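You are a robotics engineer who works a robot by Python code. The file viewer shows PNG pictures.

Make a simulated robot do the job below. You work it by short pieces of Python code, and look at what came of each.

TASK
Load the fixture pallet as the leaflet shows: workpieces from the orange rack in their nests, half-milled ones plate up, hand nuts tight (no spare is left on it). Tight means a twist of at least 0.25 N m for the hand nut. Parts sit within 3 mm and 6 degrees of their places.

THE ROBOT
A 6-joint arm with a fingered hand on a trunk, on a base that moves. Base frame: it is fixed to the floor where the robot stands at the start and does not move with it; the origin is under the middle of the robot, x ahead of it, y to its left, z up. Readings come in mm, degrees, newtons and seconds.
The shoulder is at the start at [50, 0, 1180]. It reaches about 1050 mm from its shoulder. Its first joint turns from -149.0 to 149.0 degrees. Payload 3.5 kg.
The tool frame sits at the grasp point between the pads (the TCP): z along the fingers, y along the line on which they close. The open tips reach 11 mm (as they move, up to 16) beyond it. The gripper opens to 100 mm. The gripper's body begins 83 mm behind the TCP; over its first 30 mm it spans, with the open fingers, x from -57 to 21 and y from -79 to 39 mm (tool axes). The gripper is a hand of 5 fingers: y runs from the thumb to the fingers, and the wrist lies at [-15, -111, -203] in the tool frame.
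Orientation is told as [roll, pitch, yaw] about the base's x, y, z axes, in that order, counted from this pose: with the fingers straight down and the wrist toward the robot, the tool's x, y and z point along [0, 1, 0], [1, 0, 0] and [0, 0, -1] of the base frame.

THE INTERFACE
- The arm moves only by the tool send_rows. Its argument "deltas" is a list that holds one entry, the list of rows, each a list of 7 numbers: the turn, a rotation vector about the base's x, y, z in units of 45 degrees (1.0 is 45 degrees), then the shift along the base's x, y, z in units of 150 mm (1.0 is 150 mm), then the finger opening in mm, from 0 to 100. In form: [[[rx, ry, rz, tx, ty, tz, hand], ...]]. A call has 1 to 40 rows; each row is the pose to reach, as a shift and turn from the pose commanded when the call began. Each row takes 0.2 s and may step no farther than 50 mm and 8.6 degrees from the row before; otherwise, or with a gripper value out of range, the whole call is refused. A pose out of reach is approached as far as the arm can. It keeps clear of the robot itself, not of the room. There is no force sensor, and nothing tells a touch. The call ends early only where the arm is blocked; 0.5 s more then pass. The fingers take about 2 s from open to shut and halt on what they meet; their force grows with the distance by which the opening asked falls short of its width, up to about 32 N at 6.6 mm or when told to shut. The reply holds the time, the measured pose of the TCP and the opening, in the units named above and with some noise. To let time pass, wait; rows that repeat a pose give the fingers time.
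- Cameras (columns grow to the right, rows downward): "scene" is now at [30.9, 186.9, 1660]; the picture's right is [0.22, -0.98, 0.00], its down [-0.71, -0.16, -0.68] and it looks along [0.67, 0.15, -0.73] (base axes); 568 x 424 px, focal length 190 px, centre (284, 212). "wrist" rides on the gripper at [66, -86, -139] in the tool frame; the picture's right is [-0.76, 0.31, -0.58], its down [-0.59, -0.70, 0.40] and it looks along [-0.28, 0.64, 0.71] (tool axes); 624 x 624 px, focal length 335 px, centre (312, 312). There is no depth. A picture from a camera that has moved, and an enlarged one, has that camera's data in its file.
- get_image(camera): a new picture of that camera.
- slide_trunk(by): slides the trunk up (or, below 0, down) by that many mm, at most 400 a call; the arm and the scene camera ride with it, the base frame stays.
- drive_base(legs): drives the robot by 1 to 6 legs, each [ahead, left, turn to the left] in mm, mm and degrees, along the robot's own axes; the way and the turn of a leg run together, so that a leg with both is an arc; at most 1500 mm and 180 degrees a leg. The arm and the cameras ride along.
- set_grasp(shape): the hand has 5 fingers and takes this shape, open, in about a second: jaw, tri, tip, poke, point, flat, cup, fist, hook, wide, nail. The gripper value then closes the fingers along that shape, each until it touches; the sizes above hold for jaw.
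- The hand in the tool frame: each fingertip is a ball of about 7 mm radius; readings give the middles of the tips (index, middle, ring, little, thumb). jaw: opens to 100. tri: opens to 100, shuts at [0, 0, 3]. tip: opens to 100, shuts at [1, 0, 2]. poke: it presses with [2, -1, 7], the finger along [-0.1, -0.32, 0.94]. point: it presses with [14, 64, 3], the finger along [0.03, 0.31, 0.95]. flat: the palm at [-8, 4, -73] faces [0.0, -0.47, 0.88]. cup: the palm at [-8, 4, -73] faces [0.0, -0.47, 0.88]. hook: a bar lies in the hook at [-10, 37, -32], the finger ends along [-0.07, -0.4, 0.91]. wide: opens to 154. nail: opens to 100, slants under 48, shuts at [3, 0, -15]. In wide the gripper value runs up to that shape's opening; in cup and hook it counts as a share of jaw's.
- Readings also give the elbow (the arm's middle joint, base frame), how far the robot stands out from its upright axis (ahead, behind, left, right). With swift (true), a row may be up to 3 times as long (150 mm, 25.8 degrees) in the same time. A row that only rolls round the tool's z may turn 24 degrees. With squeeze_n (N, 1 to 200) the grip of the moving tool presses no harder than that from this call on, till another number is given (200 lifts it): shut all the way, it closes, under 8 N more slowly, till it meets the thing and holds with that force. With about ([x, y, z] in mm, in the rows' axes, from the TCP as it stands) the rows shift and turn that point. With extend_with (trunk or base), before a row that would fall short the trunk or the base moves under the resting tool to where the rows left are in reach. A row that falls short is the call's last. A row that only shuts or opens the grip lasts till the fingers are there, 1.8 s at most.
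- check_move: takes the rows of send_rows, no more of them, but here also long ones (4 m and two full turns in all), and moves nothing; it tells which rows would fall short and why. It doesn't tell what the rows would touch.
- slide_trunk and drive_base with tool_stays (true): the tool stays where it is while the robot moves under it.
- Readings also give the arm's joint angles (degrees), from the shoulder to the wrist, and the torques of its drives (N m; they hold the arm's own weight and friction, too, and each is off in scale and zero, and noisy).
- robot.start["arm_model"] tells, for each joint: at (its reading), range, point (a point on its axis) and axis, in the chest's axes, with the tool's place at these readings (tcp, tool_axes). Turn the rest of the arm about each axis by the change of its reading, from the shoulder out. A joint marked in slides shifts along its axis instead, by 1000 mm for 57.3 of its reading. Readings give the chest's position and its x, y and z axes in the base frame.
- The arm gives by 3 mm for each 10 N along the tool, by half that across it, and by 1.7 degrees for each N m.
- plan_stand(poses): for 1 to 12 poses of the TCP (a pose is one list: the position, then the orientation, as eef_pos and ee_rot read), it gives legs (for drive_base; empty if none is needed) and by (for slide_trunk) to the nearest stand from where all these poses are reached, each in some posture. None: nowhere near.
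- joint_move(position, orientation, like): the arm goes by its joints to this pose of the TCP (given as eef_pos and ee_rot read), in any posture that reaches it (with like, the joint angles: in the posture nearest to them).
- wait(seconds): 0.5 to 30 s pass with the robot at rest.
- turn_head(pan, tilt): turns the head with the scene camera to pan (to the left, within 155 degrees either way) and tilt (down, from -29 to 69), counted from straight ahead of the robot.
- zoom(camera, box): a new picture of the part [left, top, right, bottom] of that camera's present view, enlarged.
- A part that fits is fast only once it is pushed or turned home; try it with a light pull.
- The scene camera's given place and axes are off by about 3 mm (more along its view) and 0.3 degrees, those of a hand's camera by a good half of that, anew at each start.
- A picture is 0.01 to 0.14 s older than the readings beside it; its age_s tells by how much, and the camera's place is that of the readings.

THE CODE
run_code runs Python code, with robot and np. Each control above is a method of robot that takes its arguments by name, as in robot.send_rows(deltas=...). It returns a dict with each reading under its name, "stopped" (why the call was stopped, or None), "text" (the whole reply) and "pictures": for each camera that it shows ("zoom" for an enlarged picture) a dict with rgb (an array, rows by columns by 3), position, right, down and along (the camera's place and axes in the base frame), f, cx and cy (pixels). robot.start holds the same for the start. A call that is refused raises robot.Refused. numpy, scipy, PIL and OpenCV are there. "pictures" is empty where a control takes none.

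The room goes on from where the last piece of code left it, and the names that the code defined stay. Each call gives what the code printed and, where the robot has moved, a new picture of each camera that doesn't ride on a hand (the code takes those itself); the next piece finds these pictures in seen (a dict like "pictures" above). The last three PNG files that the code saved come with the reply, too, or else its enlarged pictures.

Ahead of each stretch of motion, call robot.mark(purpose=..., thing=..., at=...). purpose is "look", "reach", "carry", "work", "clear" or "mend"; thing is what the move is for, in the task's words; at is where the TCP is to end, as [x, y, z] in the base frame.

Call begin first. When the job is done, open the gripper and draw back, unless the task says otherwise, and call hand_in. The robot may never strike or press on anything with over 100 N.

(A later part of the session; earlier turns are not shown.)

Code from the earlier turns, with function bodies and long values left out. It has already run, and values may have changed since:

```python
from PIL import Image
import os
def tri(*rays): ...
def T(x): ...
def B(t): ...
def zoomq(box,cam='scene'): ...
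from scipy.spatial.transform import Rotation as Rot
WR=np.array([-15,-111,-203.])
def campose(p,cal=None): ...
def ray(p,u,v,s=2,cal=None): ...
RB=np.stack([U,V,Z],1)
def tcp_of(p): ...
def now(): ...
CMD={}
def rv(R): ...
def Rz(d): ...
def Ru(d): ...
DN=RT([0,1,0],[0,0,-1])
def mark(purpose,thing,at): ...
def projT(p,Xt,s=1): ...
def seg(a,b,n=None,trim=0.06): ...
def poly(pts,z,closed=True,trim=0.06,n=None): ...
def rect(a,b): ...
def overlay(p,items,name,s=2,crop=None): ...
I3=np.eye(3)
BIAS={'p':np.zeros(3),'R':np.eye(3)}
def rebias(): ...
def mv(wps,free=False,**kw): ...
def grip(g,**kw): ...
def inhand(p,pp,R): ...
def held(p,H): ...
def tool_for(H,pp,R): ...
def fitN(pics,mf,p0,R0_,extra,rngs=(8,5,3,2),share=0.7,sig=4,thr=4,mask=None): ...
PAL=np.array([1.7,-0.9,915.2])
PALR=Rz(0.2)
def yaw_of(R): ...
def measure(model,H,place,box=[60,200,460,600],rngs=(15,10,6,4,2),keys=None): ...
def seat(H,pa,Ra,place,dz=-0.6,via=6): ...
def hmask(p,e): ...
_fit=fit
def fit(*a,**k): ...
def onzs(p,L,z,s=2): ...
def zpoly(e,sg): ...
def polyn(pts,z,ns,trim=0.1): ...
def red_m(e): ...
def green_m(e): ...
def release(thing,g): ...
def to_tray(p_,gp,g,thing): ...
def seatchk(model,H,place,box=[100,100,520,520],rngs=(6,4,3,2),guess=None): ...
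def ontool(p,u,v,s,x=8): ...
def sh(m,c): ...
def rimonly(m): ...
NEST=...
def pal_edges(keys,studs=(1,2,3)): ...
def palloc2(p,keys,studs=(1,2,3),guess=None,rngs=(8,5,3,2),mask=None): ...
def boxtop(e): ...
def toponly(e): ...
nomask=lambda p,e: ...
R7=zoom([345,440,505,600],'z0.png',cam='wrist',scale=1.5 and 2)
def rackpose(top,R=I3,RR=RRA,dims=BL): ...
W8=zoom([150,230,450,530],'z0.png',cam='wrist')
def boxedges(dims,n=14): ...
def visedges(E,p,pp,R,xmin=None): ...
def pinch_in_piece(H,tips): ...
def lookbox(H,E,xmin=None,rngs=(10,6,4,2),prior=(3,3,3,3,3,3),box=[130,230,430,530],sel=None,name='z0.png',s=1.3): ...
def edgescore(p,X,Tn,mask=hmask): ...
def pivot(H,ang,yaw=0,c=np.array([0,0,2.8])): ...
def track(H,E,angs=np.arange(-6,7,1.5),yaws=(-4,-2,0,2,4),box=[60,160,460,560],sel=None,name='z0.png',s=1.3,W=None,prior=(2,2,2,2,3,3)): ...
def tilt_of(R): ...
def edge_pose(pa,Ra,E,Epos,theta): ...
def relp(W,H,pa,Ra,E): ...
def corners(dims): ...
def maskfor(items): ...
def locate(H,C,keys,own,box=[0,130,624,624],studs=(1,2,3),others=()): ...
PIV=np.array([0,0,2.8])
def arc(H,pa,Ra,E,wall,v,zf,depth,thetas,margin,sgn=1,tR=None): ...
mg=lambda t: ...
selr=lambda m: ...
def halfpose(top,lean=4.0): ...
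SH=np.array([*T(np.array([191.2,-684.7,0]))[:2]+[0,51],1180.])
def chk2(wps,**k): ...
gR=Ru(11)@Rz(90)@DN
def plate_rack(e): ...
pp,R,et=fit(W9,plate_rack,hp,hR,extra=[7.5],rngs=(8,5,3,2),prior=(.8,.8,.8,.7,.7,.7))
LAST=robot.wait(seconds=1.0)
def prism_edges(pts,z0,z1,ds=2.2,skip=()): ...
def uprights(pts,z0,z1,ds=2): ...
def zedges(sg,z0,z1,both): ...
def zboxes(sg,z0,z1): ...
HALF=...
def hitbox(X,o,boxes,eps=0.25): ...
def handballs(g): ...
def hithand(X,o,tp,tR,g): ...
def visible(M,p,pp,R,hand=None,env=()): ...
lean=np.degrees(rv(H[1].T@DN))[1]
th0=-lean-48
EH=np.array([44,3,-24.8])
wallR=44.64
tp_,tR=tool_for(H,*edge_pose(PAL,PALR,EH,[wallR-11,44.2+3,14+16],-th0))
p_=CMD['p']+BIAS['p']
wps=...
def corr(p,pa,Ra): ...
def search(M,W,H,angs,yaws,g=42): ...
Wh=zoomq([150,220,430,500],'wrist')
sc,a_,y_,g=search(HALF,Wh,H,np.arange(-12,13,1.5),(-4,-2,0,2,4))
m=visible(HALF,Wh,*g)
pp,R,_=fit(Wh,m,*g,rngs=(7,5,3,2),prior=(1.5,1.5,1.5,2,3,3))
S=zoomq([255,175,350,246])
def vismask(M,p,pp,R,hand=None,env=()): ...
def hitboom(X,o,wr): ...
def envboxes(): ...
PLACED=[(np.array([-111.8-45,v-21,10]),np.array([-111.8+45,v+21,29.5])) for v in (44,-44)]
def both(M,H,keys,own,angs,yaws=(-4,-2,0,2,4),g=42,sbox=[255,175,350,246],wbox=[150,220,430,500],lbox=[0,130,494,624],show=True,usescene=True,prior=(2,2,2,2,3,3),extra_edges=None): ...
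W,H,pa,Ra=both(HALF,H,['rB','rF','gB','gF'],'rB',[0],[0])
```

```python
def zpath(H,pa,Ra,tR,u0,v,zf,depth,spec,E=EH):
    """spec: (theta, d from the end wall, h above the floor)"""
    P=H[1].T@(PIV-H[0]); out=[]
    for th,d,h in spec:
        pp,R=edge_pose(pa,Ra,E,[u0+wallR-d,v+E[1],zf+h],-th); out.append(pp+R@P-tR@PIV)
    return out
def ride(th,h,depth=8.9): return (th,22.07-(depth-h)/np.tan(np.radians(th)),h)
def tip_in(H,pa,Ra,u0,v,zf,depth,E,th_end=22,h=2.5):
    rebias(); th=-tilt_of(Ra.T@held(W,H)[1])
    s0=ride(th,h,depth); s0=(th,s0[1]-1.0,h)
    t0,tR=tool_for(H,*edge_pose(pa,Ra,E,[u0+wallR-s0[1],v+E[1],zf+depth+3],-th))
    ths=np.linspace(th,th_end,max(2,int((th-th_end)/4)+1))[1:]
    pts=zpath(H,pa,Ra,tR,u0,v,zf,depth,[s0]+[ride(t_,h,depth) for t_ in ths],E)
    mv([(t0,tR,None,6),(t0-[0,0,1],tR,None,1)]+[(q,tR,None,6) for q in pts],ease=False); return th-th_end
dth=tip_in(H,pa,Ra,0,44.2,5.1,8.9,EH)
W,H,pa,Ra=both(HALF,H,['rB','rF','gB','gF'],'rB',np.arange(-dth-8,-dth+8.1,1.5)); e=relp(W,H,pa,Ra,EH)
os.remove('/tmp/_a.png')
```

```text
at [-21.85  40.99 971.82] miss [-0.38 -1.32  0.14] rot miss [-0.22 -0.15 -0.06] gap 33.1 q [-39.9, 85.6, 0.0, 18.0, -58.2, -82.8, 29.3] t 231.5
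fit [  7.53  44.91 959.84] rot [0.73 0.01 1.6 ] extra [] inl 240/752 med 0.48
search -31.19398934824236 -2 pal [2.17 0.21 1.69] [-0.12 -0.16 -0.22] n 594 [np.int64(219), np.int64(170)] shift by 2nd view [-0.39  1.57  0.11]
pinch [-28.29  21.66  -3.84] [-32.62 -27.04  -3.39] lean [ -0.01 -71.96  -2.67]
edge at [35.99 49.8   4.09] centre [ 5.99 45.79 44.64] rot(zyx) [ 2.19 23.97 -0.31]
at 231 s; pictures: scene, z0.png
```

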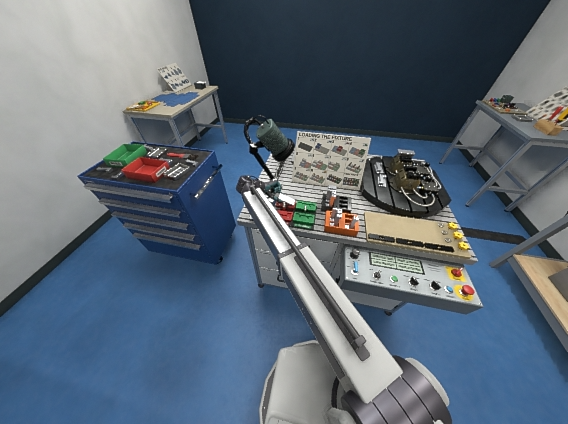

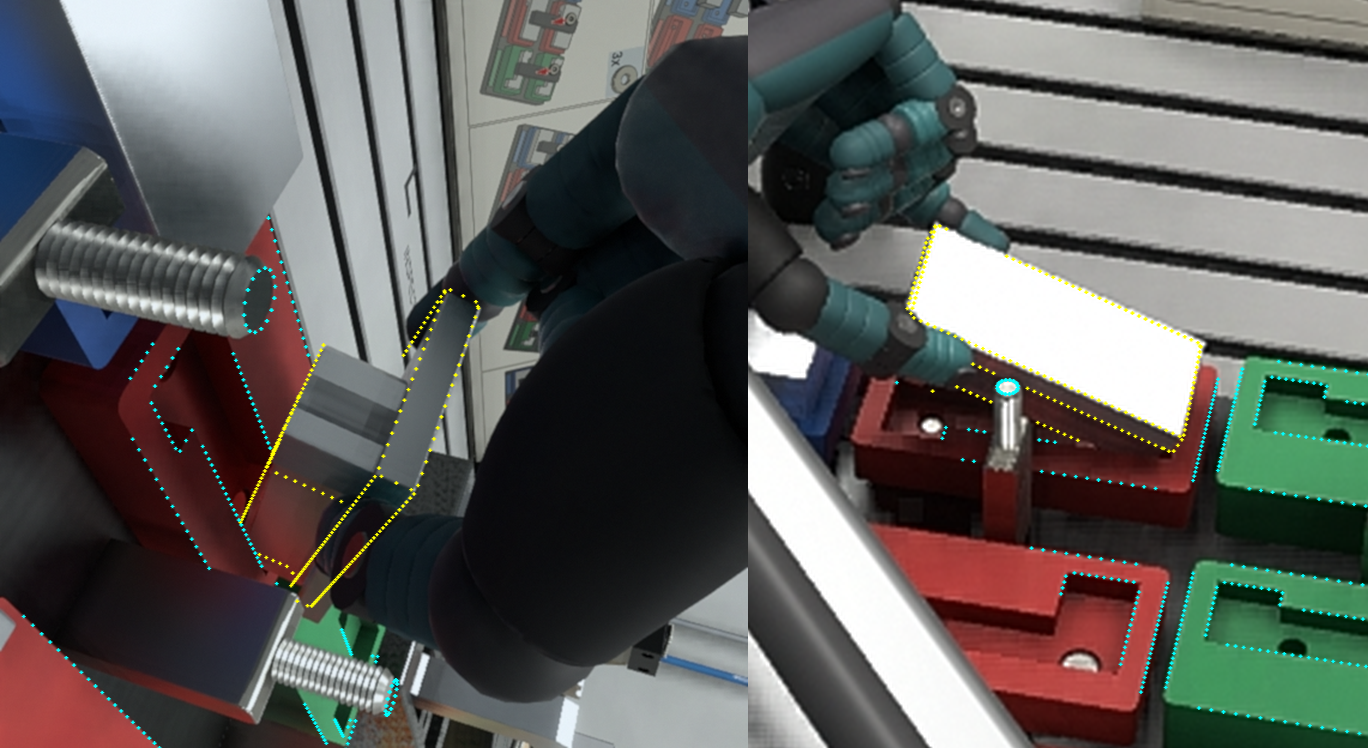

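```python
Wh=zoomq([190,260,370,440],'wrist'); S=zoomq([255,175,350,246]); pe=pal_edges(['rB','rF','gB','gF'])
Wc=corr(Wh,pa,Ra); Q=PALR@Ra.T; pp,R=held(Wh,H); p1=PAL+Q@(pp-pa); R1=Q@R
ps_,Rs_,_=_fit(S,pal_edges(['gB','gF'],(2,3)),PAL,PALR,free=(0,1),rngs=(4,3,2)); Sc=corr(S,ps_,Rs_)
top=poly(rect(90,41.7),0,n=25); nt=len(top)
endf=np.vstack([seg((-45,-20.85,0),(-45,20.85,0),20),seg((-45,-20.85,-7.4),(-45,20.85,-7.4),20),seg((-45,20.85,0),(-45,20.85,-7.4),6),seg((-45,-20.85,0),(-45,-20.85,-7.4),6)])
mm=np.vstack([top,endf]); isS=np.arange(len(mm))<nt
p2,R2,_=_fit([Wc,Sc],mm,p1,R1,rngs=(6,4,3,2),mask=lambda p,e:(isS&~((mm[:,1]<-20)&(mm[:,0]<-15)) if p is Sc else ~isS),prior=(3,3,3,3,3,3))
print('edge',PALR.T@(p2+R2@EH-PAL),'centre',PALR.T@(p2-PAL),Rot.from_matrix(PALR.T@R2).as_euler('ZYX',degrees=True))
overlay(Wc,[(endf,p2,R2),(pe,PAL,PALR)],'z0.png',s=1.6)
```

```text
fit [  1.61  -0.51 915.2 ] rot [0. 0. 0.] extra [] inl 461/462 med 0.17
fit [  7.54  42.44 961.93] rot [-0.45 -2.54 -2.12] extra [] inl 124/304 med 0.27
edge [37.88 45.86  7.52] centre [ 5.99 43.32 46.73] [-0.15 21.43 -0.86]
at 231 s; pictures: z0.png
```

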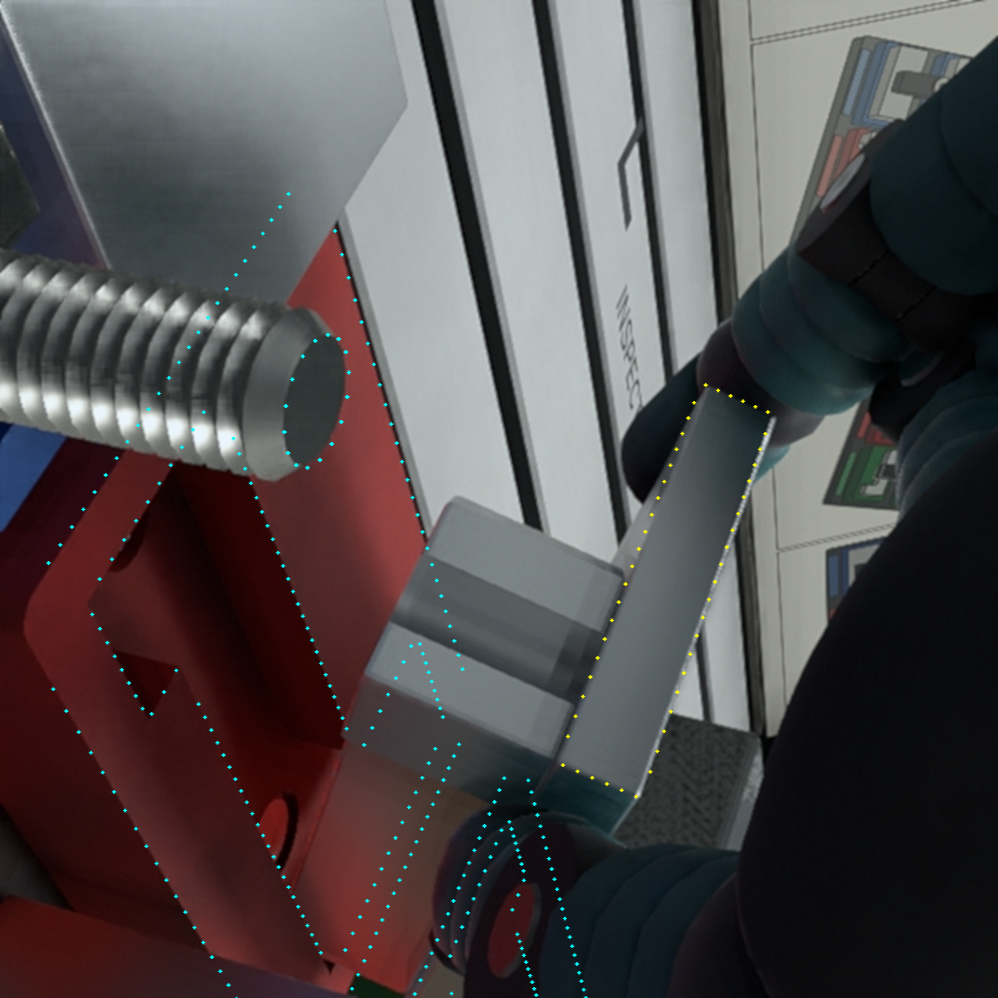

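```python
def plate2(H,pa,Ra,sgn=-1):
    Wh=zoomq([190,260,370,440],'wrist'); S=zoomq([255,175,350,246])
    Wc=corr(Wh,pa,Ra); Q=PALR@Ra.T; pp,R=held(Wh,H); p1=PAL+Q@(pp-pa); R1=Q@R
    ps_,Rs_,_=_fit(S,pal_edges(['gB','gF'],(2,3)),PAL,PALR,free=(0,1),rngs=(4,3,2),verbose=False); Sc=corr(S,ps_,Rs_)
    vS=isS&~((mm[:,1]<-20)&(mm[:,0]<-15))&~hitboom(mm[:,:3]@R1.T+p1,T(campose(S)[0]),tcp_of(Wh)[0]+tcp_of(Wh)[1]@WR)
    p2,R2,_=_fit([Wc,Sc],mm,p1,R1,rngs=(12,8,5,3,2),mask=lambda p,e:(vS if p is Sc else ~isS),prior=(3,3,3,3,3,3))
    pp,R=pa+Q.T@(p2-PAL),Q.T@R2; H=inhand(Wh,pp,R); print('pinch',*pinch_in_piece(H,LAST['fingertips']))
    c=projT(Sc,p2,3); x0=int(np.clip(c[0]-310,0,1704-620)); y0=int(np.clip(c[1]-300,0,1272-624))
    overlay(Sc,[(top[vS[:nt]],p2,R2)],'z0.png',s=3,crop=(x0,y0,x0+620,y0+624)); a1=np.array(Image.open('z0.png'))
    overlay(Wc,[(endf,p2,R2)],'z0.png',s=1); Image.fromarray(np.hstack([np.array(Image.open('z0.png')),a1])).save('z0.png')
    return Wh,H
H=inhand(Wh,pa+Q.T@(p2-PAL),Q.T@R2); print(pinch_in_piece(H,LAST['fingertips']))
rebias(); tR=now()[1]
FIN=[(18.5,3.2,2.3),(16,2.0,1.5),(13,1.3,0.5),(10,0.7,0),(7,0,0),(4.5,-0.3,0),(2.3,0,0),(0.3,0.5,0)]
pts=zpath(H,pa,Ra,tR,0,44.2,5.1,8.9,FIN)
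mv([(q,tR,None,4.5) for q in pts],ease=False)
Wl=zoomq([0,130,494,624],'wrist'); pa,Ra=palloc2(Wl,['rF','gB','gF'],rngs=(12,8,5,3,2))
W,H=plate2(pivot(H,-20),pa,Ra); e=relp(W,H,pa,Ra,EH)
```

```text
[array([-28.47,  23.05,  -4.61]), array([-30.92, -25.78,  -3.72])]
at [-27.88  41.95 944.61] miss [-0.03  0.14  0.5 ] rot miss [-0.03 -0.01 -0.01] gap 33.1 q [-40.2, 83.6, 0.0, 18.4, -58.4, -82.0, 31.1] t 233.3
fit [ -1.34  -1.73 916.52] rot [-2.83  0.1  -0.33] extra [] inl 232/693 med 0.48
fit [  3.16  39.41 949.34] rot [ 0.71 -1.62 -1.73] extra [] inl 105/304 med 0.46
pinch [-25.87  25.72  -6.32] [-26.07 -23.12  -4.01]
edge at [45.9  43.03  9.84] centre [ 1.6  40.31 34.14] rot(zyx) [-1.79 -0.45  2.58]
at 233 s; pictures: scene, z0.png
```

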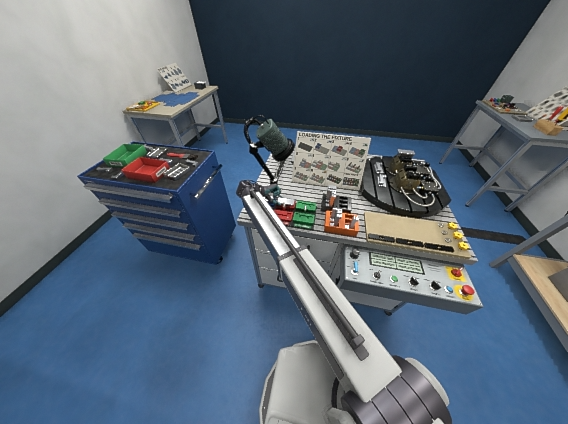

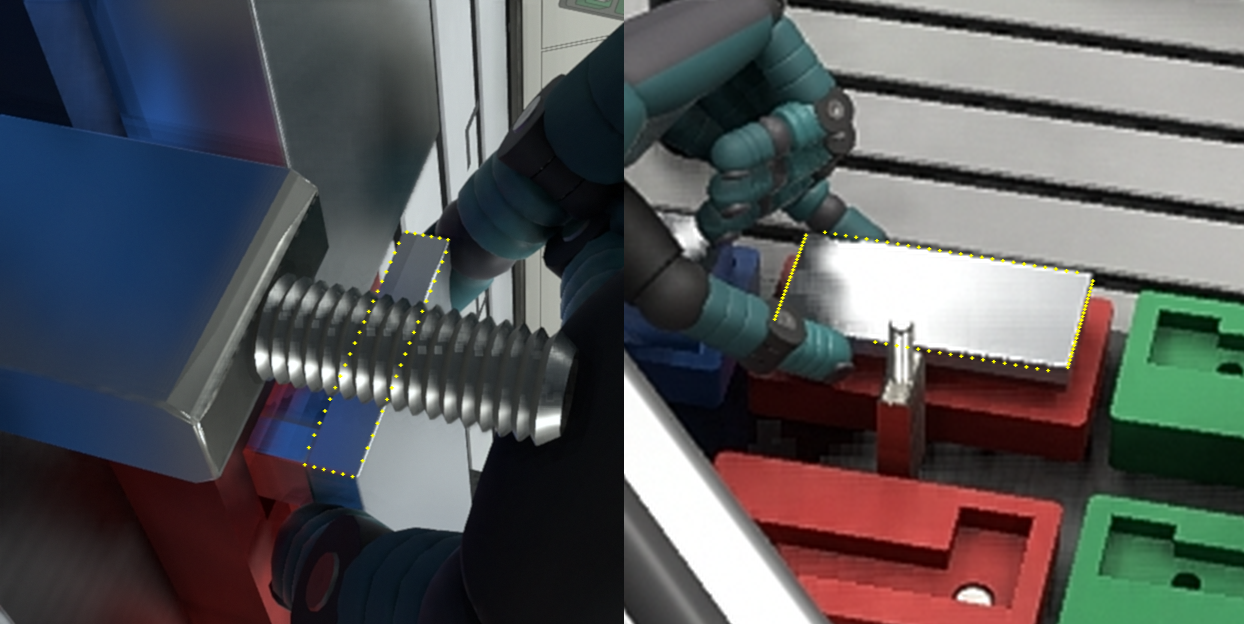

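```python
def scenefit(m,place,free=(0,2,4,5),box=[255,175,350,246],keys=('gB','gF'),name='z0.png',mask=None,R0_=I3,rngs=(5,3,2)):
    S=zoomq(box); ps_,Rs_,_=_fit(S,pal_edges(list(keys),()),PAL,PALR,free=(0,1),rngs=(4,3,2),verbose=False); Sc=corr(S,ps_,Rs_)
    p2,R2,_=_fit(Sc,m,PAL+PALR@np.array(place,float),PALR@R0_,free=free,rngs=rngs,mask=mask,verbose=False)
    print('off',PALR.T@(p2-PAL)-place,'rot',np.degrees(rv(PALR.T@R2@R0_.T)))
    if name:
        c=projT(Sc,p2,3); x0=int(np.clip(c[0]-350,0,1704-700)); y0=int(np.clip(c[1]-220,0,1272-440)); overlay(Sc,[(m,PAL+PALR@np.array(place,float),PALR@R0_)],name,s=3,crop=(x0,y0,x0+700,y0+440))
    return PALR.T@(p2-PAL)-place
scenefit(top,[0,44.2,29.9])
```

```text
off [ 0.79 -0.    0.65] rot [0.   0.07 0.19]
at 233 s; pictures: z0.png
```

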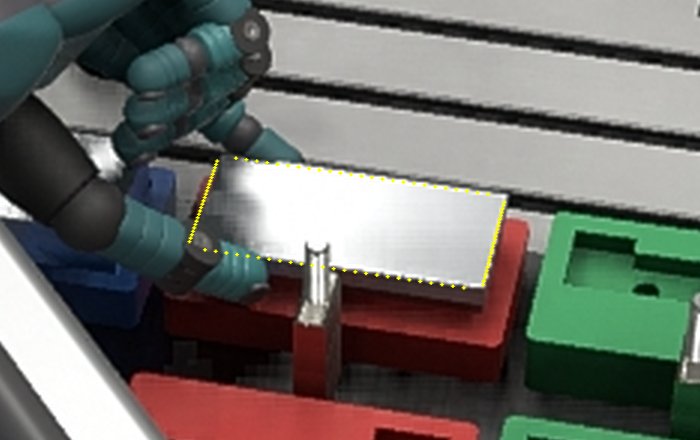

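```python
PLACED.append((np.array([-45,44-21,22]),np.array([45,44+21,29.5])))
p_=release('half-milled workpiece',58)
hp,hR=halfpose([265.0,-26.5,1010.5],3.3)
gR=Ru(7.5)@Rz(90)@DN; gp=hp+hR@np.array([-30,0,-5.3])-gR[:,2]*3; hov=gp+[0,-3,32]
mark('reach','half-milled workpiece',gp)
wps=[(p_+[-2,0,25],None,None,18),(p_+[0,0,72],None,None,32),([90,10,1060],None,None),(hov+[-12,-6,20],Ru(3)@gR,52),(hov,gR,52,20)]
print(chk2([(w[0]-BIAS['p'],)+w[1:] for w in wps]))
mv(wps); print(LAST['fingertips'])
W9=zoomq([130,230,430,530],'wrist')
pp,R,_=fit(W9,plate_rack(et),hp,hR,rngs=(10,8,5,3,2),prior=(.8,.8,.8,1,.7,.7)); print(pp-hp)
scenefit(top,[0,44.2,29.9],name='z1.png')
overlay(W9,[(plate_rack(et),pp,R)],'z0.png',s=1.3)
```

```text
grip gap 56.7 tips [[0.0, 36.5, 3.3], [-8.3, -12.0, -33.6], [-24.2, -17.0, -41.7], [-33.0, -17.3, -49.6], [0.3, -36.8, 3.1]] at [-28.66  40.18 943.93] t 235.0
(22, 'every row is in reach')
at [ 264.99  -28.95 1029.47] miss [-0.01  1.63 -0.94] rot miss [-0.11 -0.12 -0.23] gap 51.2 q [2.8, 94.7, 0.0, 9.2, 37.5, -89.5, -93.7] t 239.9
[[0.6, 32.6, 4.2], [-8.4, -12.3, -32.2], [-24.0, -15.5, -41.4], [-32.6, -15.8, -48.9], [0.0, -34.0, 2.6]]
fit [265.01 -18.5  965.81] rot [ 0.13 -0.06  0.02] extra [] inl 78/88 med 0.17
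[0.01 1.67 0.02]
off [ 0.65 -0.    0.32] rot [0.   0.49 0.48]
at 240 s; pictures: scene, z1.png, z0.png
```

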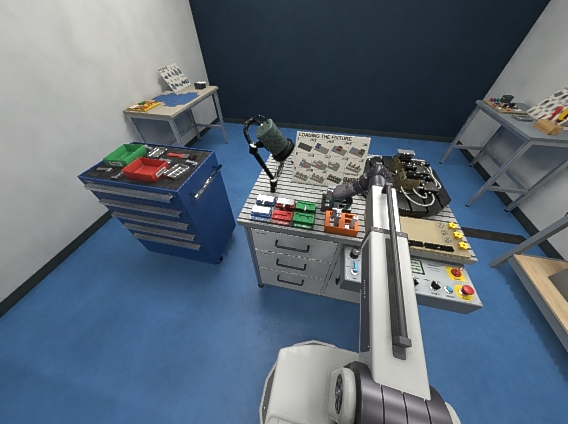

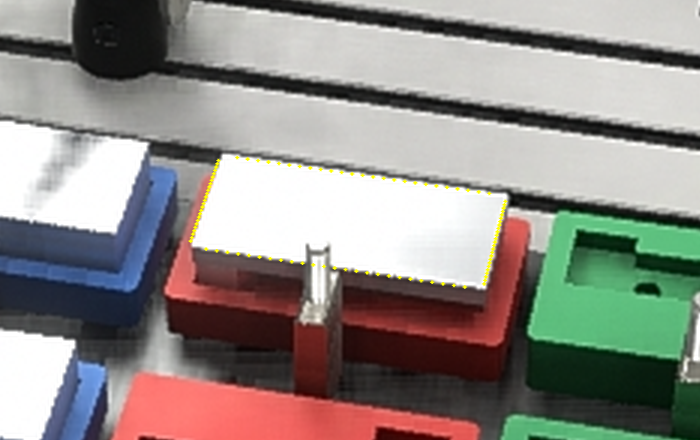

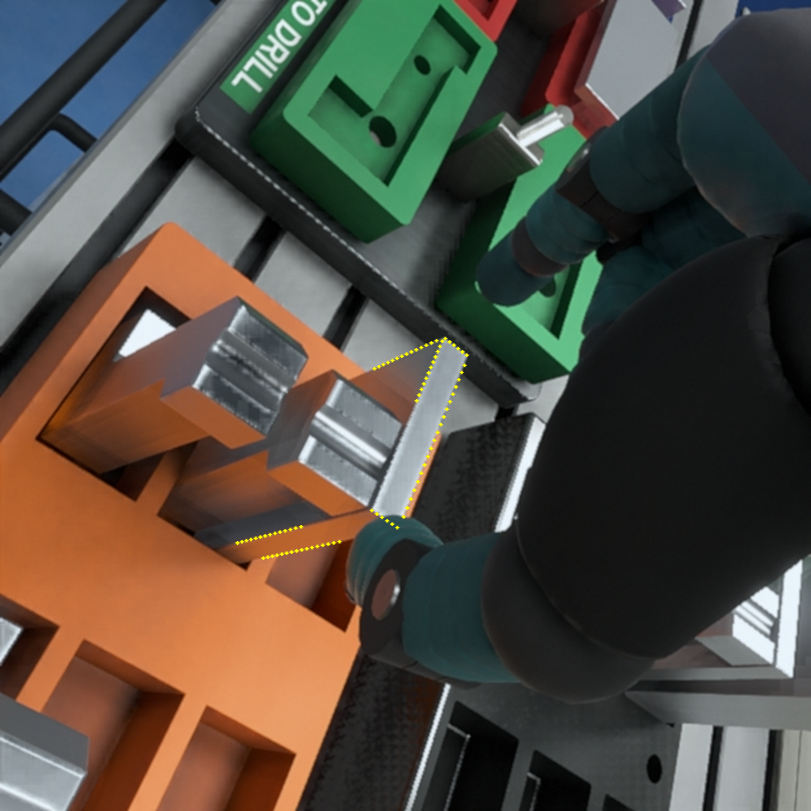

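```python
rebias(); hp,hR=pp,R
gp=hp+hR@np.array([-30,0.5,-4.8])-gR[:,2]*3
mv([(gp+[0,-1,14],gR,None,12),(gp,gR,None,8)])
def rackfit(H=None,g=None,prior=(1,1,1,1,1,1)):
    W=zoomq([130,230,430,530],'wrist'); pp,R,_=fit(W,plate_rack(et),*(g or held(W,H)),rngs=(10,6,3,2),prior=prior)
    H=inhand(W,pp,R); pi=pinch_in_piece(H,LAST['fingertips']); print(pi,np.degrees(rv(H[1].T@DN))); overlay(W,[(plate_rack(et),pp,R)],'z0.png',s=1.3); return H,pi
H,pi=rackfit(g=(hp,hR),prior=(.8,.8,.8,.4,.4,.4))
assert -6.2<(pi[0][2]+pi[1][2])/2<-3.6
grip(0); LAST=robot.wait(seconds=1.0); print(LAST['finger_gap'],LAST['fingertips'])
H,pi=rackfit(H); assert all(-7.5<q[2]<-2 for q in pi)
mark('carry','half-milled workpiece',[-30,-44,942])
mv([(gp+[0,0,38],Ru(1.5)@gR,None,10)])
H,pi=rackfit(H,prior=(1,1,1,2,2,2))
```

```text
at [263.48 -26.96 999.43] miss [-1.   -1.48  0.98] rot miss [-0.11  0.39  0.12] gap 51.2 q [2.9, 91.9, 0.0, 9.4, 38.0, -87.7, -95.8] t 241.3
fit [263.27 -19.82 966.1 ] rot [0.03 0.14 0.42] extra [] inl 73/88 med 0.11
[array([-29.64,  32.52,  -5.22]), array([-30.94, -34.09,  -5.13])] [  0.5  -93.92  -0.06]
grip gap 37.9 tips [[-0.1, 24.9, 3.7], [-8.6, -12.0, -32.7], [-24.0, -15.5, -41.4], [-32.6, -15.8, -48.9], [0.9, -28.6, 3.0]] at [263.75 -27.09 999.52] t 242.4
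32.7 [[1.5, 24.4, 3.5], [-8.2, -15.9, -45.0], [-23.4, -20.4, -52.7], [-31.5, -16.3, -61.4], [0.0, -25.8, 1.8]]
fit [261.94 -19.49 966.01] rot [0.14 0.18 0.59] extra [] inl 63/88 med 0.14
[array([-30.15,  22.9 ,  -6.34]), array([-31.89, -27.32,  -5.77])] [  0.77 -93.78  -0.7 ]
at [ 264.32  -25.16 1037.86] miss [-0.16  0.31  1.41] rot miss [-0.02  0.37  0.15] gap 32.7 q [2.9, 95.3, 0.0, 9.3, 38.1, -89.2, -94.7] t 245.3
fit [ 262.83  -17.01 1005.06] rot [ 0.61  0.44 -0.78] extra [] inl 61/88 med 0.20
[array([-29.56,  23.5 ,  -4.43]), array([-31.07, -27.79,  -5.61])] [ -0.15 -93.16  -0.32]
at 245 s; pictures: scene, z0.png
```

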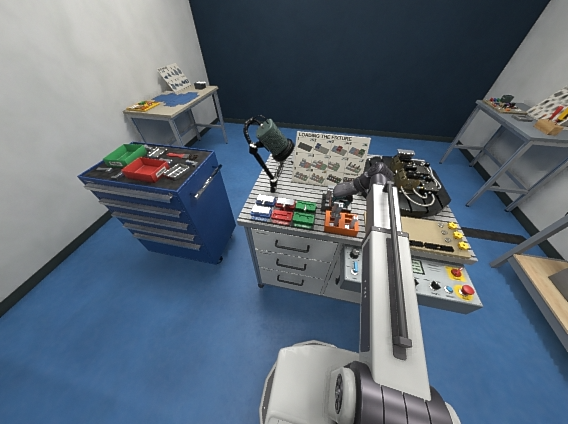

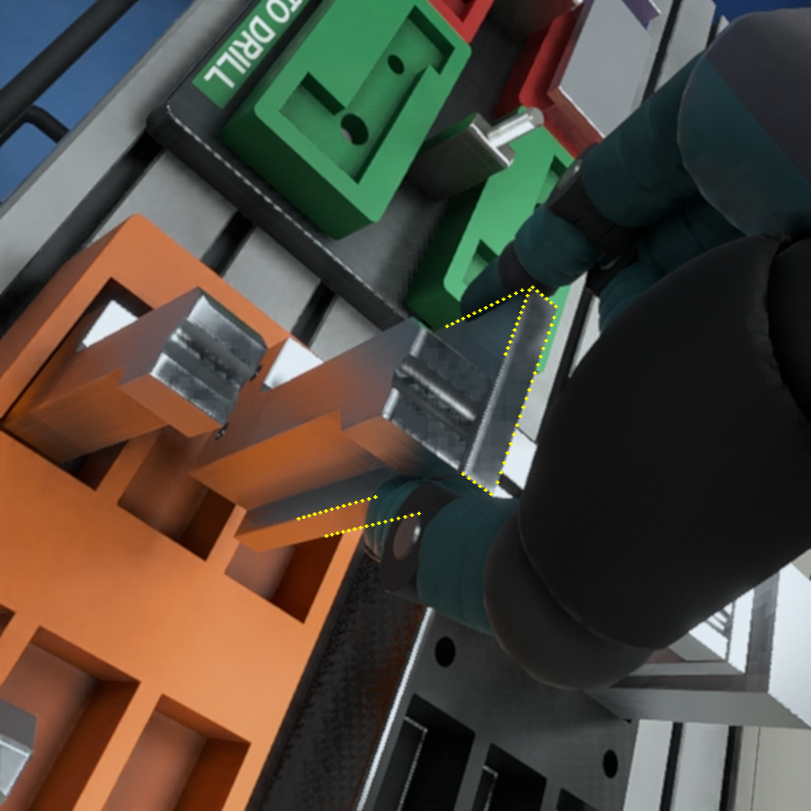

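```python
Hp=pivot(H,6); th0=-np.degrees(rv(Hp[1].T@DN))[1]-47; print(th0)
tp_,tR=tool_for(Hp,*edge_pose(PAL,PALR,EH,[wallR-14,-43.8+3,14+14],-th0)); print(tp_)
p_=CMD['p']+BIAS['p']
wps=[(p_+[0,5,62],Ru(7)@gR,None,22),(p_+[-45,5,70],Ru(9)@gR,None,30),([80,-40,1080],tR,None,30),([tp_[0]+12,tp_[1],tp_[2]+25],tR,None,26),(tp_,tR,None,18)]
t=chk2([(w[0]-BIAS['p'],)+w[1:] for w in wps],astep=6); print(t); assert 'every' in t[1]
mv(wps,astep=6); print(LAST['fingertips'])
W,H,pa,Ra=both(HALF,Hp,['rB','rF','gB','gF'],'rF',np.arange(-10,12,1.5)); e=relp(W,H,pa,Ra,EH); os.remove('/tmp/_a.png')
```

```text
52.16343226828354
[   0.56  -45.78 1016.45]
(26, 'every row is in reach')
at [   0.37  -45.59 1018.17] miss [-0.19  0.19  1.71] rot miss [0.05 0.09 0.27] gap 32.7 q [-42.8, 89.1, 0.0, 13.0, -56.8, -86.4, 28.2] t 251.0
[[1.7, 23.7, 3.6], [-8.6, -16.2, -48.6], [-23.2, -19.6, -55.0], [-32.5, -16.3, -62.7], [0.9, -26.7, 2.5]]
fit [ 20.43 -45.86 992.7 ] rot [-0.11 -0.04  0.15] extra [] inl 270/752 med 0.29
search 2.0 2 pal [1.44 1.   2.15] [-0.03 -0.05 -0.1 ] n 479 [np.int64(262), np.int64(184)] shift by 2nd view [-0.36 -0.1   0.16]
pinch [-27.34  23.18  -4.81] [-29.03 -27.19  -3.5 ] lean [  -1.06 -100.68    0.34]
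edge at [ 24.55 -41.33  27.39] centre [ 18.57 -45.02  77.5 ] rot(zyx) [ 0.87 53.81  1.39]
at 251 s; pictures: scene, z0.png
```

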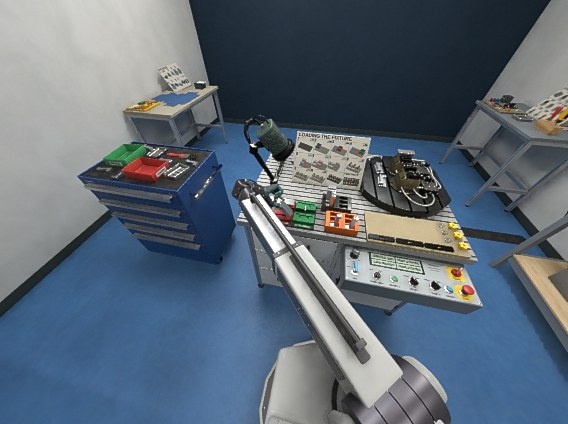

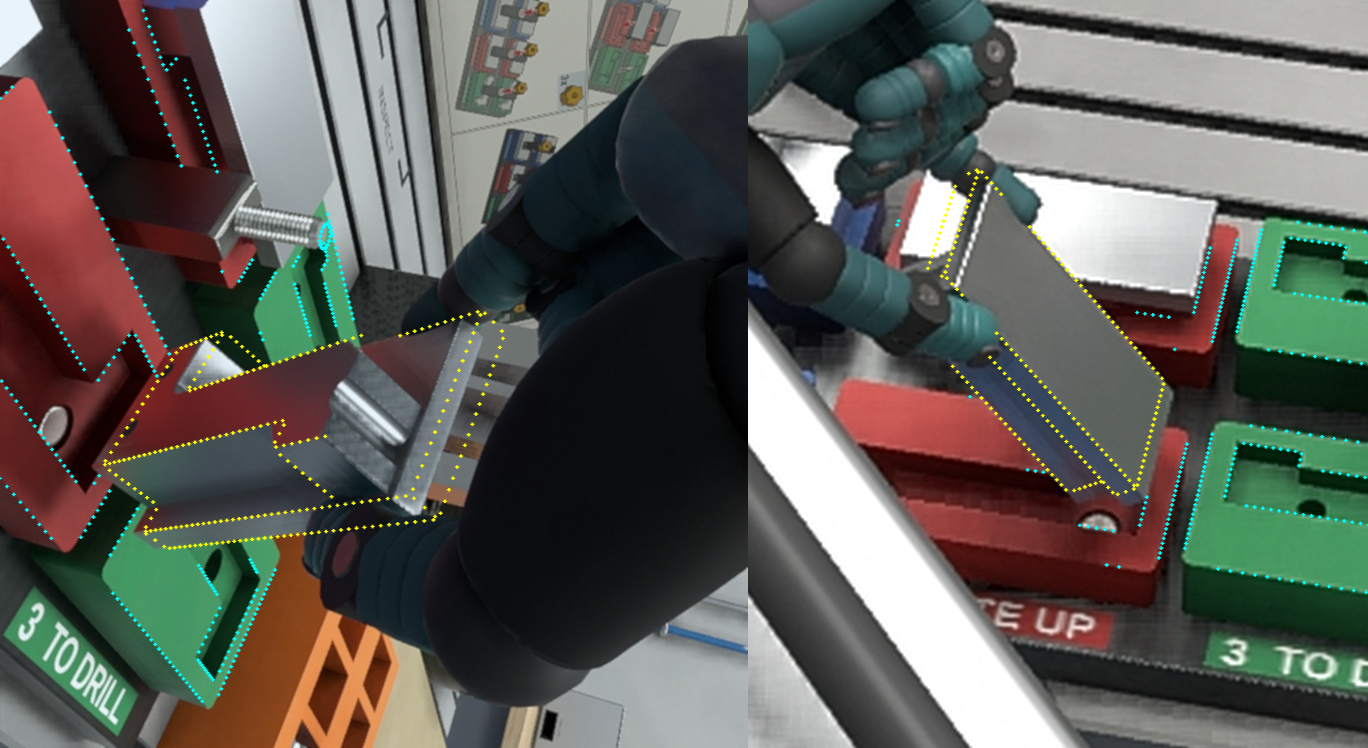

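```python
best=(-1,)
Wh=zoomq([150,220,430,500],'wrist')
for dx in np.arange(3,11,1.0):
    Hs=(H[0]+H[1][:,0]*dx,H[1]); sc=search(HALF,Wh,Hs,np.arange(-4,4.1,1),(-2,0,2))
    if sc[0]>best[0]: best=(sc[0],dx,sc[1],sc[2],Hs)
print(best[:4])
W,H,pa,Ra=both(HALF,best[4],['rB','rF','gB','gF'],'rF',[best[2]],[best[3]]); e=relp(W,H,pa,Ra,EH); os.remove('/tmp/_a.png')
```

```text
(np.float64(37.97703708975438), np.float64(5.0), np.float64(0.0), 0)
fit [ 23.5  -45.69 988.35] rot [ 0.05 -0.05  0.02] extra [] inl 352/752 med 0.30
search 0.0 0 pal [1.43 0.99 2.16] [-0.03 -0.04 -0.1 ] n 474 [np.int64(263), np.int64(191)] shift by 2nd view [-0.09 -0.03  0.06]
pinch [-32.7   23.01  -4.73] [-34.24 -27.38  -3.72] lean [  -0.66 -100.94    0.18]
edge at [ 27.39 -41.46  23.  ] centre [ 21.65 -44.87  73.15] rot(zyx) [ 0.58 54.07  0.82]
at 251 s; pictures: z0.png
```

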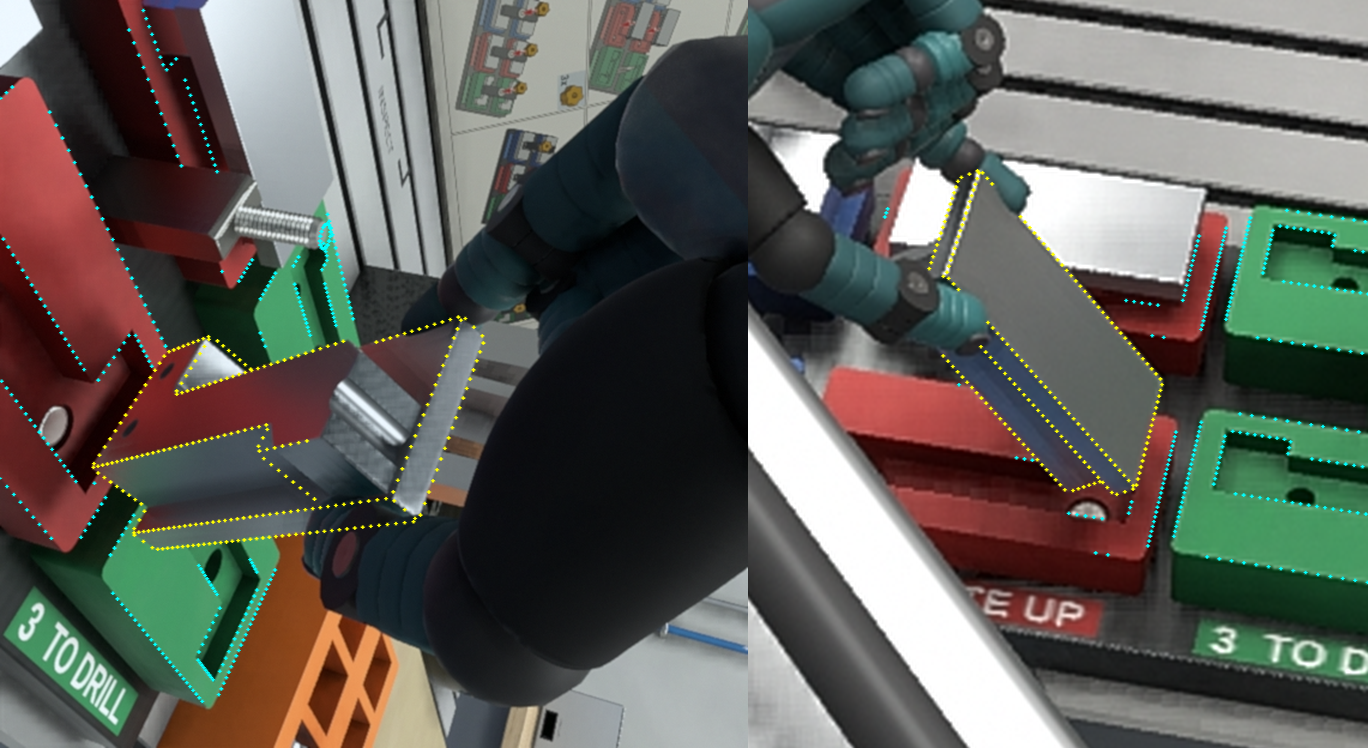

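```python
dth=tip_in(H,pa,Ra,0,-43.8,5.1,8.9,EH); print(LAST['fingertips'])
def palw(H,M,keys,g=42,lbox=[0,130,494,624],rngs=(10,6,3,2)):
    Wl=zoomq(lbox,'wrist'); t,tR=tcp_of(Wl); pp,R=held(Wl,H); pe=pal_edges(keys); o=T(campose(Wl)[0]); X=pe[:,:3]@PALR.T+PAL
    v1=~hitbox((X-pp)@R,R.T@(o-pp),M['b'],-2.5)&~hithand(X,o,t,tR,g)&~hitbox(X+[0,0,.6],o,envboxes(),0)
    pa,Ra,_=_fit(Wl,pe,PAL,PALR,rngs=rngs,prior=(3,3,3,.1,.1,.1),mask=lambda p,e:v1&hmask(p,e)); return pa,Ra
H=pivot(H,-dth+1); pa,Ra=palw(H,HALF,['rB','rF','gB','gF','bF'])
W,H=plate2(H,pa,Ra); e=relp(W,H,pa,Ra,EH)
```

```text
at [-24.18 -44.43 975.25] miss [ 0.41 -0.05 -1.03] rot miss [-0.11  0.05 -0.23] gap 32.7 q [-44.1, 85.8, 0.0, 14.3, -56.6, -85.9, 31.4] t 253.2
[[0.0, 24.1, 3.9], [-7.9, -15.6, -49.2], [-23.4, -18.1, -56.4], [-32.5, -16.3, -62.7], [-0.4, -25.5, 1.0]]
fit [  4.74   0.23 916.1 ] rot [-0.16 -0.28 -0.46] extra [] inl 312/1092 med 0.26
fit [  8.01 -44.69 963.  ] rot [-0.78 -1.39  0.11] extra [] inl 138/304 med 0.19
pinch [-32.64  23.14  -3.69] [-35.31 -26.46  -2.49]
edge at [ 37.7  -41.02   8.34] centre [  6.16 -43.81  47.8 ] rot(zyx) [ 0.26 21.9  -0.81]
at 253 s; pictures: scene, z0.png
```

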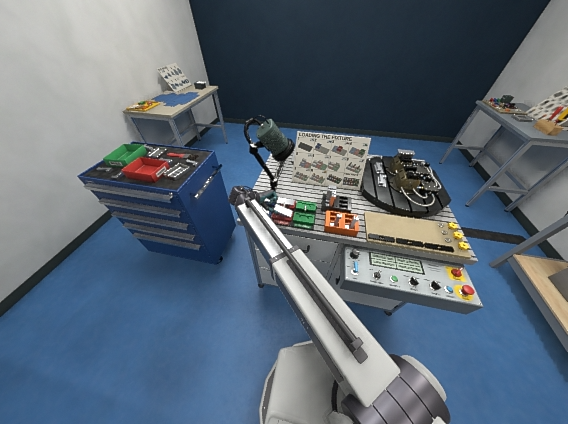

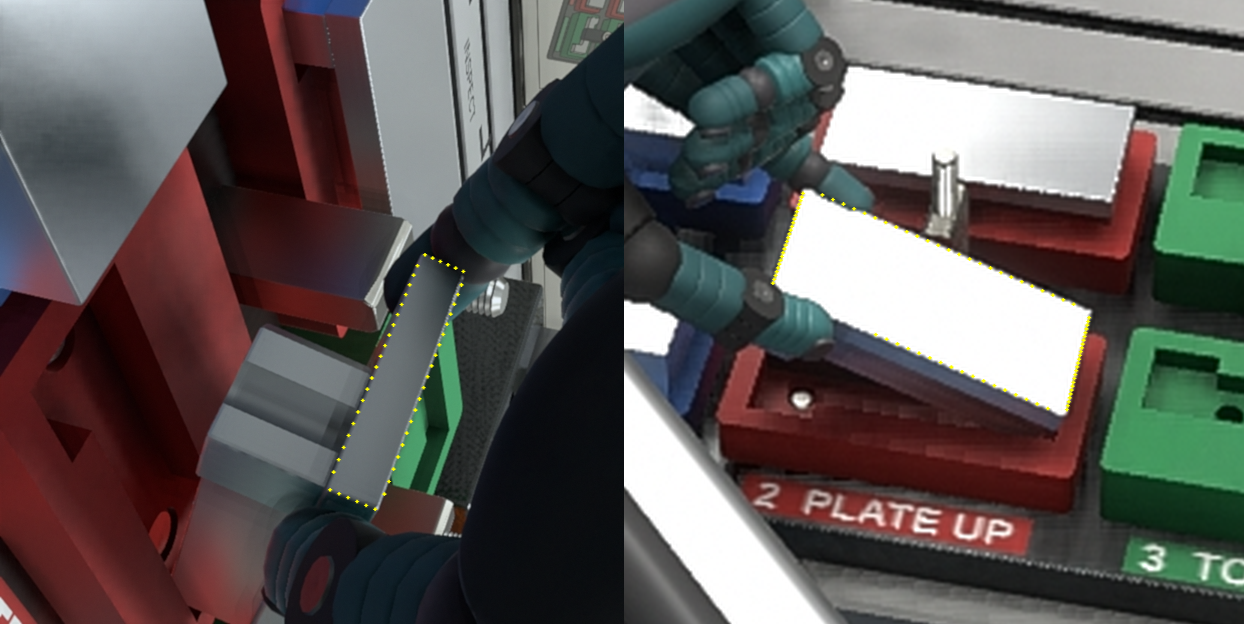

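```python
rebias(); tR=now()[1]
pts=zpath(H,pa,Ra,tR,0,-43.8,5.1,8.9,FIN)
mv([(q,tR,None,4.5) for q in pts],ease=False)
d=scenefit(top,[0,-43.8,29.9])
```

```text
at [-30.58 -44.32 945.8 ] miss [ 0.53 -0.04  0.92] rot miss [0.07 0.06 0.05] gap 32.7 q [-44.4, 83.6, 0.0, 14.7, -56.7, -85.0, 33.5] t 255.1
off [ 0.83 -0.    1.14] rot [-0.   -0.89 -0.1 ]
at 255 s; pictures: scene, z0.png
```

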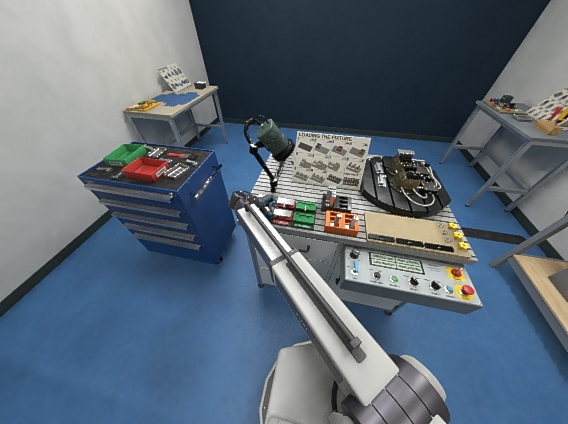

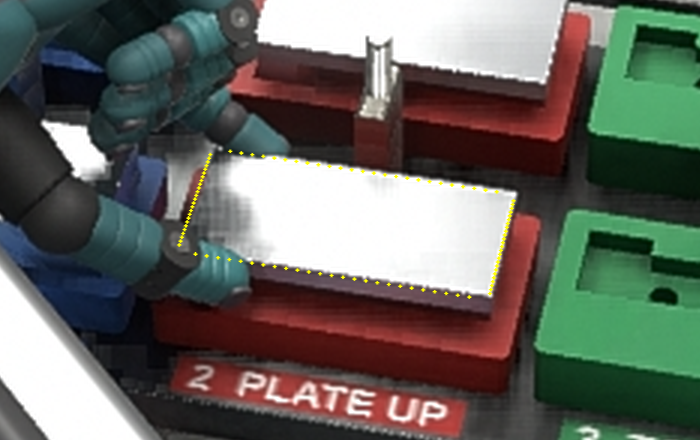

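```python
PLACED.append((np.array([-45,-44-21,22]),np.array([45,-44+21,29.5])))
p_=release('half-milled workpiece',56)
for k,(a_,b_) in {'P0f':((835,750),(345,350)),'P1f':((920,778),(375,386)),'P2f':((1030,848),(290,512)),'P1b':((918,585),(421,487)),'P2b':((1030,657),(352,605))}.items():
    x,res=tri(ray(R7,*a_),ray(W8,*b_)); print(k,T(x),res)
def onv(p,u,v,vv,s=2):
    o,d=ray(p,u,v,s); o=T(o); d=d@RB; return o+d*(vv-o[1])/d[1]
for vv in (-75,):
  print([onv(W8,*q,vv).round(1).tolist() for q in [(345,350),(375,386),(290,512),(190,497),(180,450),(0,322),(0,432)]])
  print([onv(R7,*q,vv).round(1).tolist() for q in [(835,750),(920,778),(1030,848),(920,838),(830,808),(240,657),(348,703),(237,686)]])
print('left',[onv(W8,*q,-75).round(1).tolist() for q in [(555,85),(472,83),(458,60),(150,62),(598,12)]],[onv(R7,*q,-75).round(1).tolist() for q in [(305,423),(388,445),(527,532)]])
```

```text
grip gap 56.5 tips [[0.6, 34.4, 4.1], [-8.0, -12.1, -32.7], [-23.5, -17.2, -44.9], [-32.7, -19.1, -52.6], [0.2, -35.8, 4.0]] at [-31.41 -45.63 945.49] t 256.6
P0f [ 335.57  -70.66 1004.27] [0.31 0.31]
P1f [ 340.21  -70.74 1010.43] [0.03 0.03]
P2f [ 358.06  -70.65 1009.75] [0.13 0.13]
P1b [ 340.42  -53.74 1009.83] [0.13 0.13]
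P2b [ 357.76  -54.   1010.02] [0.26 0.26]
[[339.2, -75.0, 1007.9], [343.9, -75.0, 1014.1], [360.9, -75.0, 1013.3], [360.8, -75.0, 1001.2], [355.2, -75.0, 996.3], [339.7, -75.0, 958.8], [355.9, -75.0, 972.0]]
[[320.6, -75.0, 1015.6], [326.0, -75.0, 1020.4], [342.2, -75.0, 1020.4], [342.8, -75.0, 1008.7], [336.8, -75.0, 1003.2], [307.8, -75.0, 952.4], [319.2, -75.0, 957.3], [316.8, -75.0, 943.1]]
left [[289.8, -75.0, 1013.3], [289.5, -75.0, 1000.9], [284.1, -75.0, 996.2], [284.7, -75.0, 943.6], [272.5, -75.0, 1012.9]] [[252.4, -75.0, 1014.6], [256.8, -75.0, 1019.9], [273.7, -75.0, 1020.0]]
at 257 s; pictures: scene
```

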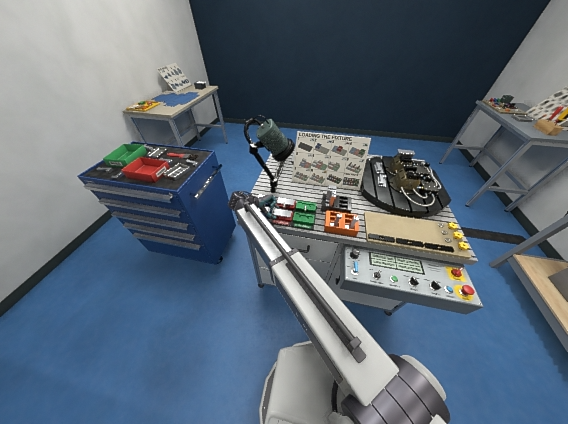

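```python
vv=-70.7
print([onv(W8,*q,vv).round(1).tolist() for q in [(345,350),(375,386),(290,512),(190,497),(180,450),(0,322),(0,432)]])
print([onv(R7,*q,vv).round(1).tolist() for q in [(835,750),(920,778),(1030,848),(240,657),(348,703)]])
print('left',[onv(W8,*q,vv).round(1).tolist() for q in [(555,85),(472,83),(458,60),(150,62),(598,12)]],[onv(R7,*q,vv).round(1).tolist() for q in [(305,423),(388,445),(527,532)]])
RRF=np.stack([[0,0,-1.],[1,0,0],[0,-1,0]],1); print(np.linalg.det(RRF))
def finpoly(e):
    w1,w2,yf,xf,xs,xc,yc,yl,xl,L,th=e
    return [(xc,w1),(-L,yc),(-L+0.5,yf),(xf,yf),(xs,w2),(L,w2),(L,yl),(xl,yl),(xl-1.5,w1)]
NSF=[4,7,6,3,28,14,8,7,26]
def fin_m(e):
    P=finpoly(e); th=e[-1]
    return np.vstack([polyn(P,0,NSF),polyn(P,-th,NSF)]+[seg((*P[i],0),(*P[i],-th),7,.12) for i in (0,1,2,3,5,6,7)])
ef0=[-2.0,14.2,20.2,-31.5,-26.5,-38,2.6,-20,23.5,43.8,17]
def finM(e):
    w1,w2,yf,xf,xs,xc,yc,yl,xl,L,th=e; A=lambda *a:np.array(a,float)
    return {'m':fin_m(e),'b':[(A(xc,w1,-th),A(L,w2,0)),(A(-L+.5,yc,-th),A(xf,yf,0)),(A(xl,yl,-th),A(L,w2,0)),(A(-41,0.5,-th),A(-29,17,0))],'C':np.array([(*q,z) for q in finpoly(e) for z in (0,-th)])}
FM=finM(ef0); fpR=np.array([337.8,-70.7,966.2])
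rackbox=[(np.array([222,-90,900.]),np.array([374,22,945.5]))]
pics=[R7,W8]; vs=[vismask(FM,p,fpR,RRF,env=rackbox+[(np.array([262,-71,940.]),np.array([284,-54,1010]))]) for p in pics]
ps,ef=fitN(pics,fin_m,fpR,RRF,ef0,rngs=(7,5,3,2),share=0.7,sig=1.5,mask=lambda p,e:vs[[q is p for q in pics].index(True)]&hmask(p,e))
FM=finM(ef)
overlay(R7,[(fin_m(ef)[vs[0]],*ps[0])],'z0.png',s=1.2); overlay(W8,[(fin_m(ef)[vs[1]],*ps[1])],'z1.png',s=2,crop=(0,250,600,700))
```

```text
[[335.3, -70.7, 1003.9], [340.2, -70.7, 1010.4], [358.0, -70.7, 1009.6], [357.9, -70.7, 997.0], [352.1, -70.7, 991.8], [335.9, -70.7, 952.6], [352.8, -70.7, 966.4]]
[[334.7, -70.7, 1005.1], [340.4, -70.7, 1010.2], [357.6, -70.7, 1010.2], [321.2, -70.7, 938.1], [333.2, -70.7, 943.4]]
left [[283.6, -70.7, 1009.6], [283.3, -70.7, 996.6], [277.7, -70.7, 991.7], [278.4, -70.7, 936.7], [265.6, -70.7, 1009.2]] [[262.5, -70.7, 1004.0], [267.1, -70.7, 1009.6], [285.1, -70.7, 1009.8]]
1.0
[[338.41 -70.8  966.11]
 [338.53 -71.6  966.52]] [[-0.06 -0.53 -0.  ]
 [ 0.   -0.5  -0.16]] extra [ -2.27  14.25  20.35 -30.71 -26.21 -38.62   2.65 -20.    23.5   44.11  17.05] med 0.19104355014279734
at 257 s; pictures: z0.png, z1.png
```

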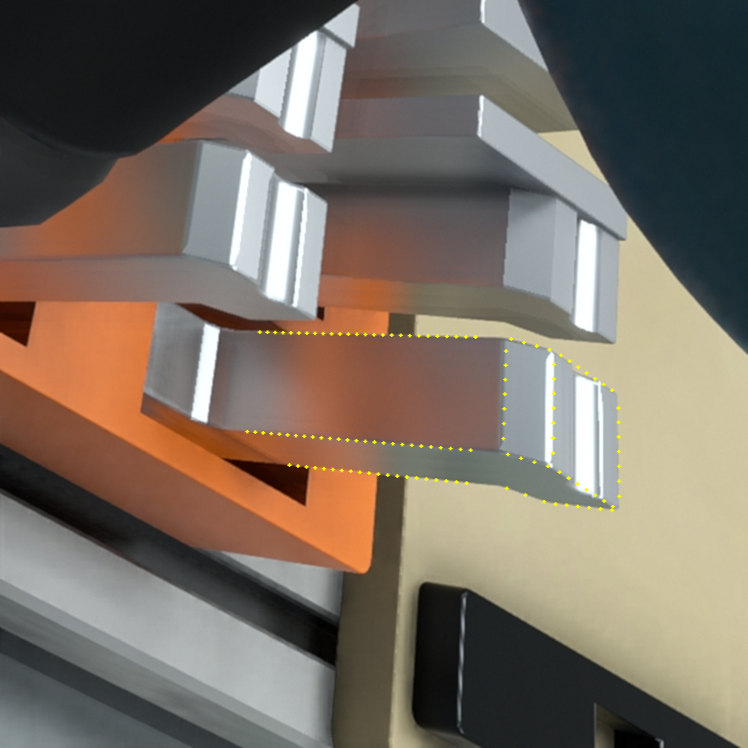

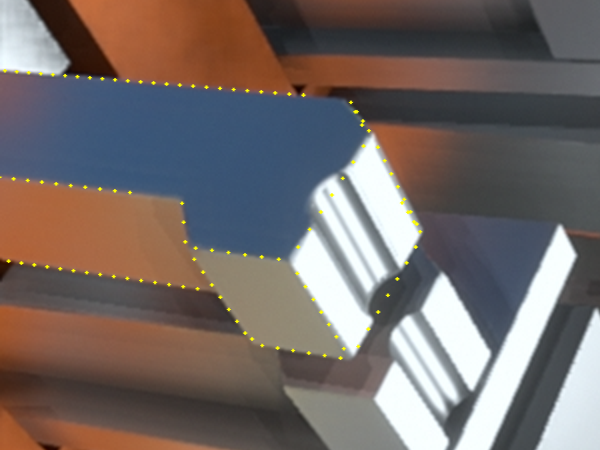

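```python
import inspect
print(now(), CMD, BIAS, p_)
print(ef, FM.keys(), RRF)
```

```text
(array([-31.41, -45.63, 945.49]), array([[-0.68, -0.  ,  0.73],
       [-0.01,  1.  , -0.01],
       [-0.73, -0.01, -0.68]])) {'p': array([-30.92, -48.2 , 944.59]), 'R': array([[-0.69, -0.  ,  0.73],
       [-0.01,  1.  , -0.  ],
       [-0.73, -0.01, -0.69]]), 'g': 56} {'p': array([-0.19,  3.91,  0.29]), 'R': array([[ 1.,  0., -0.],
       [-0.,  1.,  0.],
       [ 0., -0.,  1.]])} [-31.11 -44.28 944.88]
[ -2.27  14.25  20.35 -30.71 -26.21 -38.62   2.65 -20.    23.5   44.11  17.05] dict_keys(['m', 'b', 'C']) [[ 0.  1.  0.]
 [ 0.  0. -1.]
 [-1.  0.  0.]]
at 257 s; pictures: none, as the robot has not moved
```

```python
S=zoomq([235,150,400,270]); Image.fromarray(S['rgb']).save('a.png'); print(S['rgb'].shape)
import os; print([f for f in os.listdir('.') if f.endswith('.png')])
```

```text
(424, 568, 3)
['s0.png', 'a.png', 'z0.png', 'z1.png', 'w0.png', 'z2.png']
at 257 s; pictures: a.png
```

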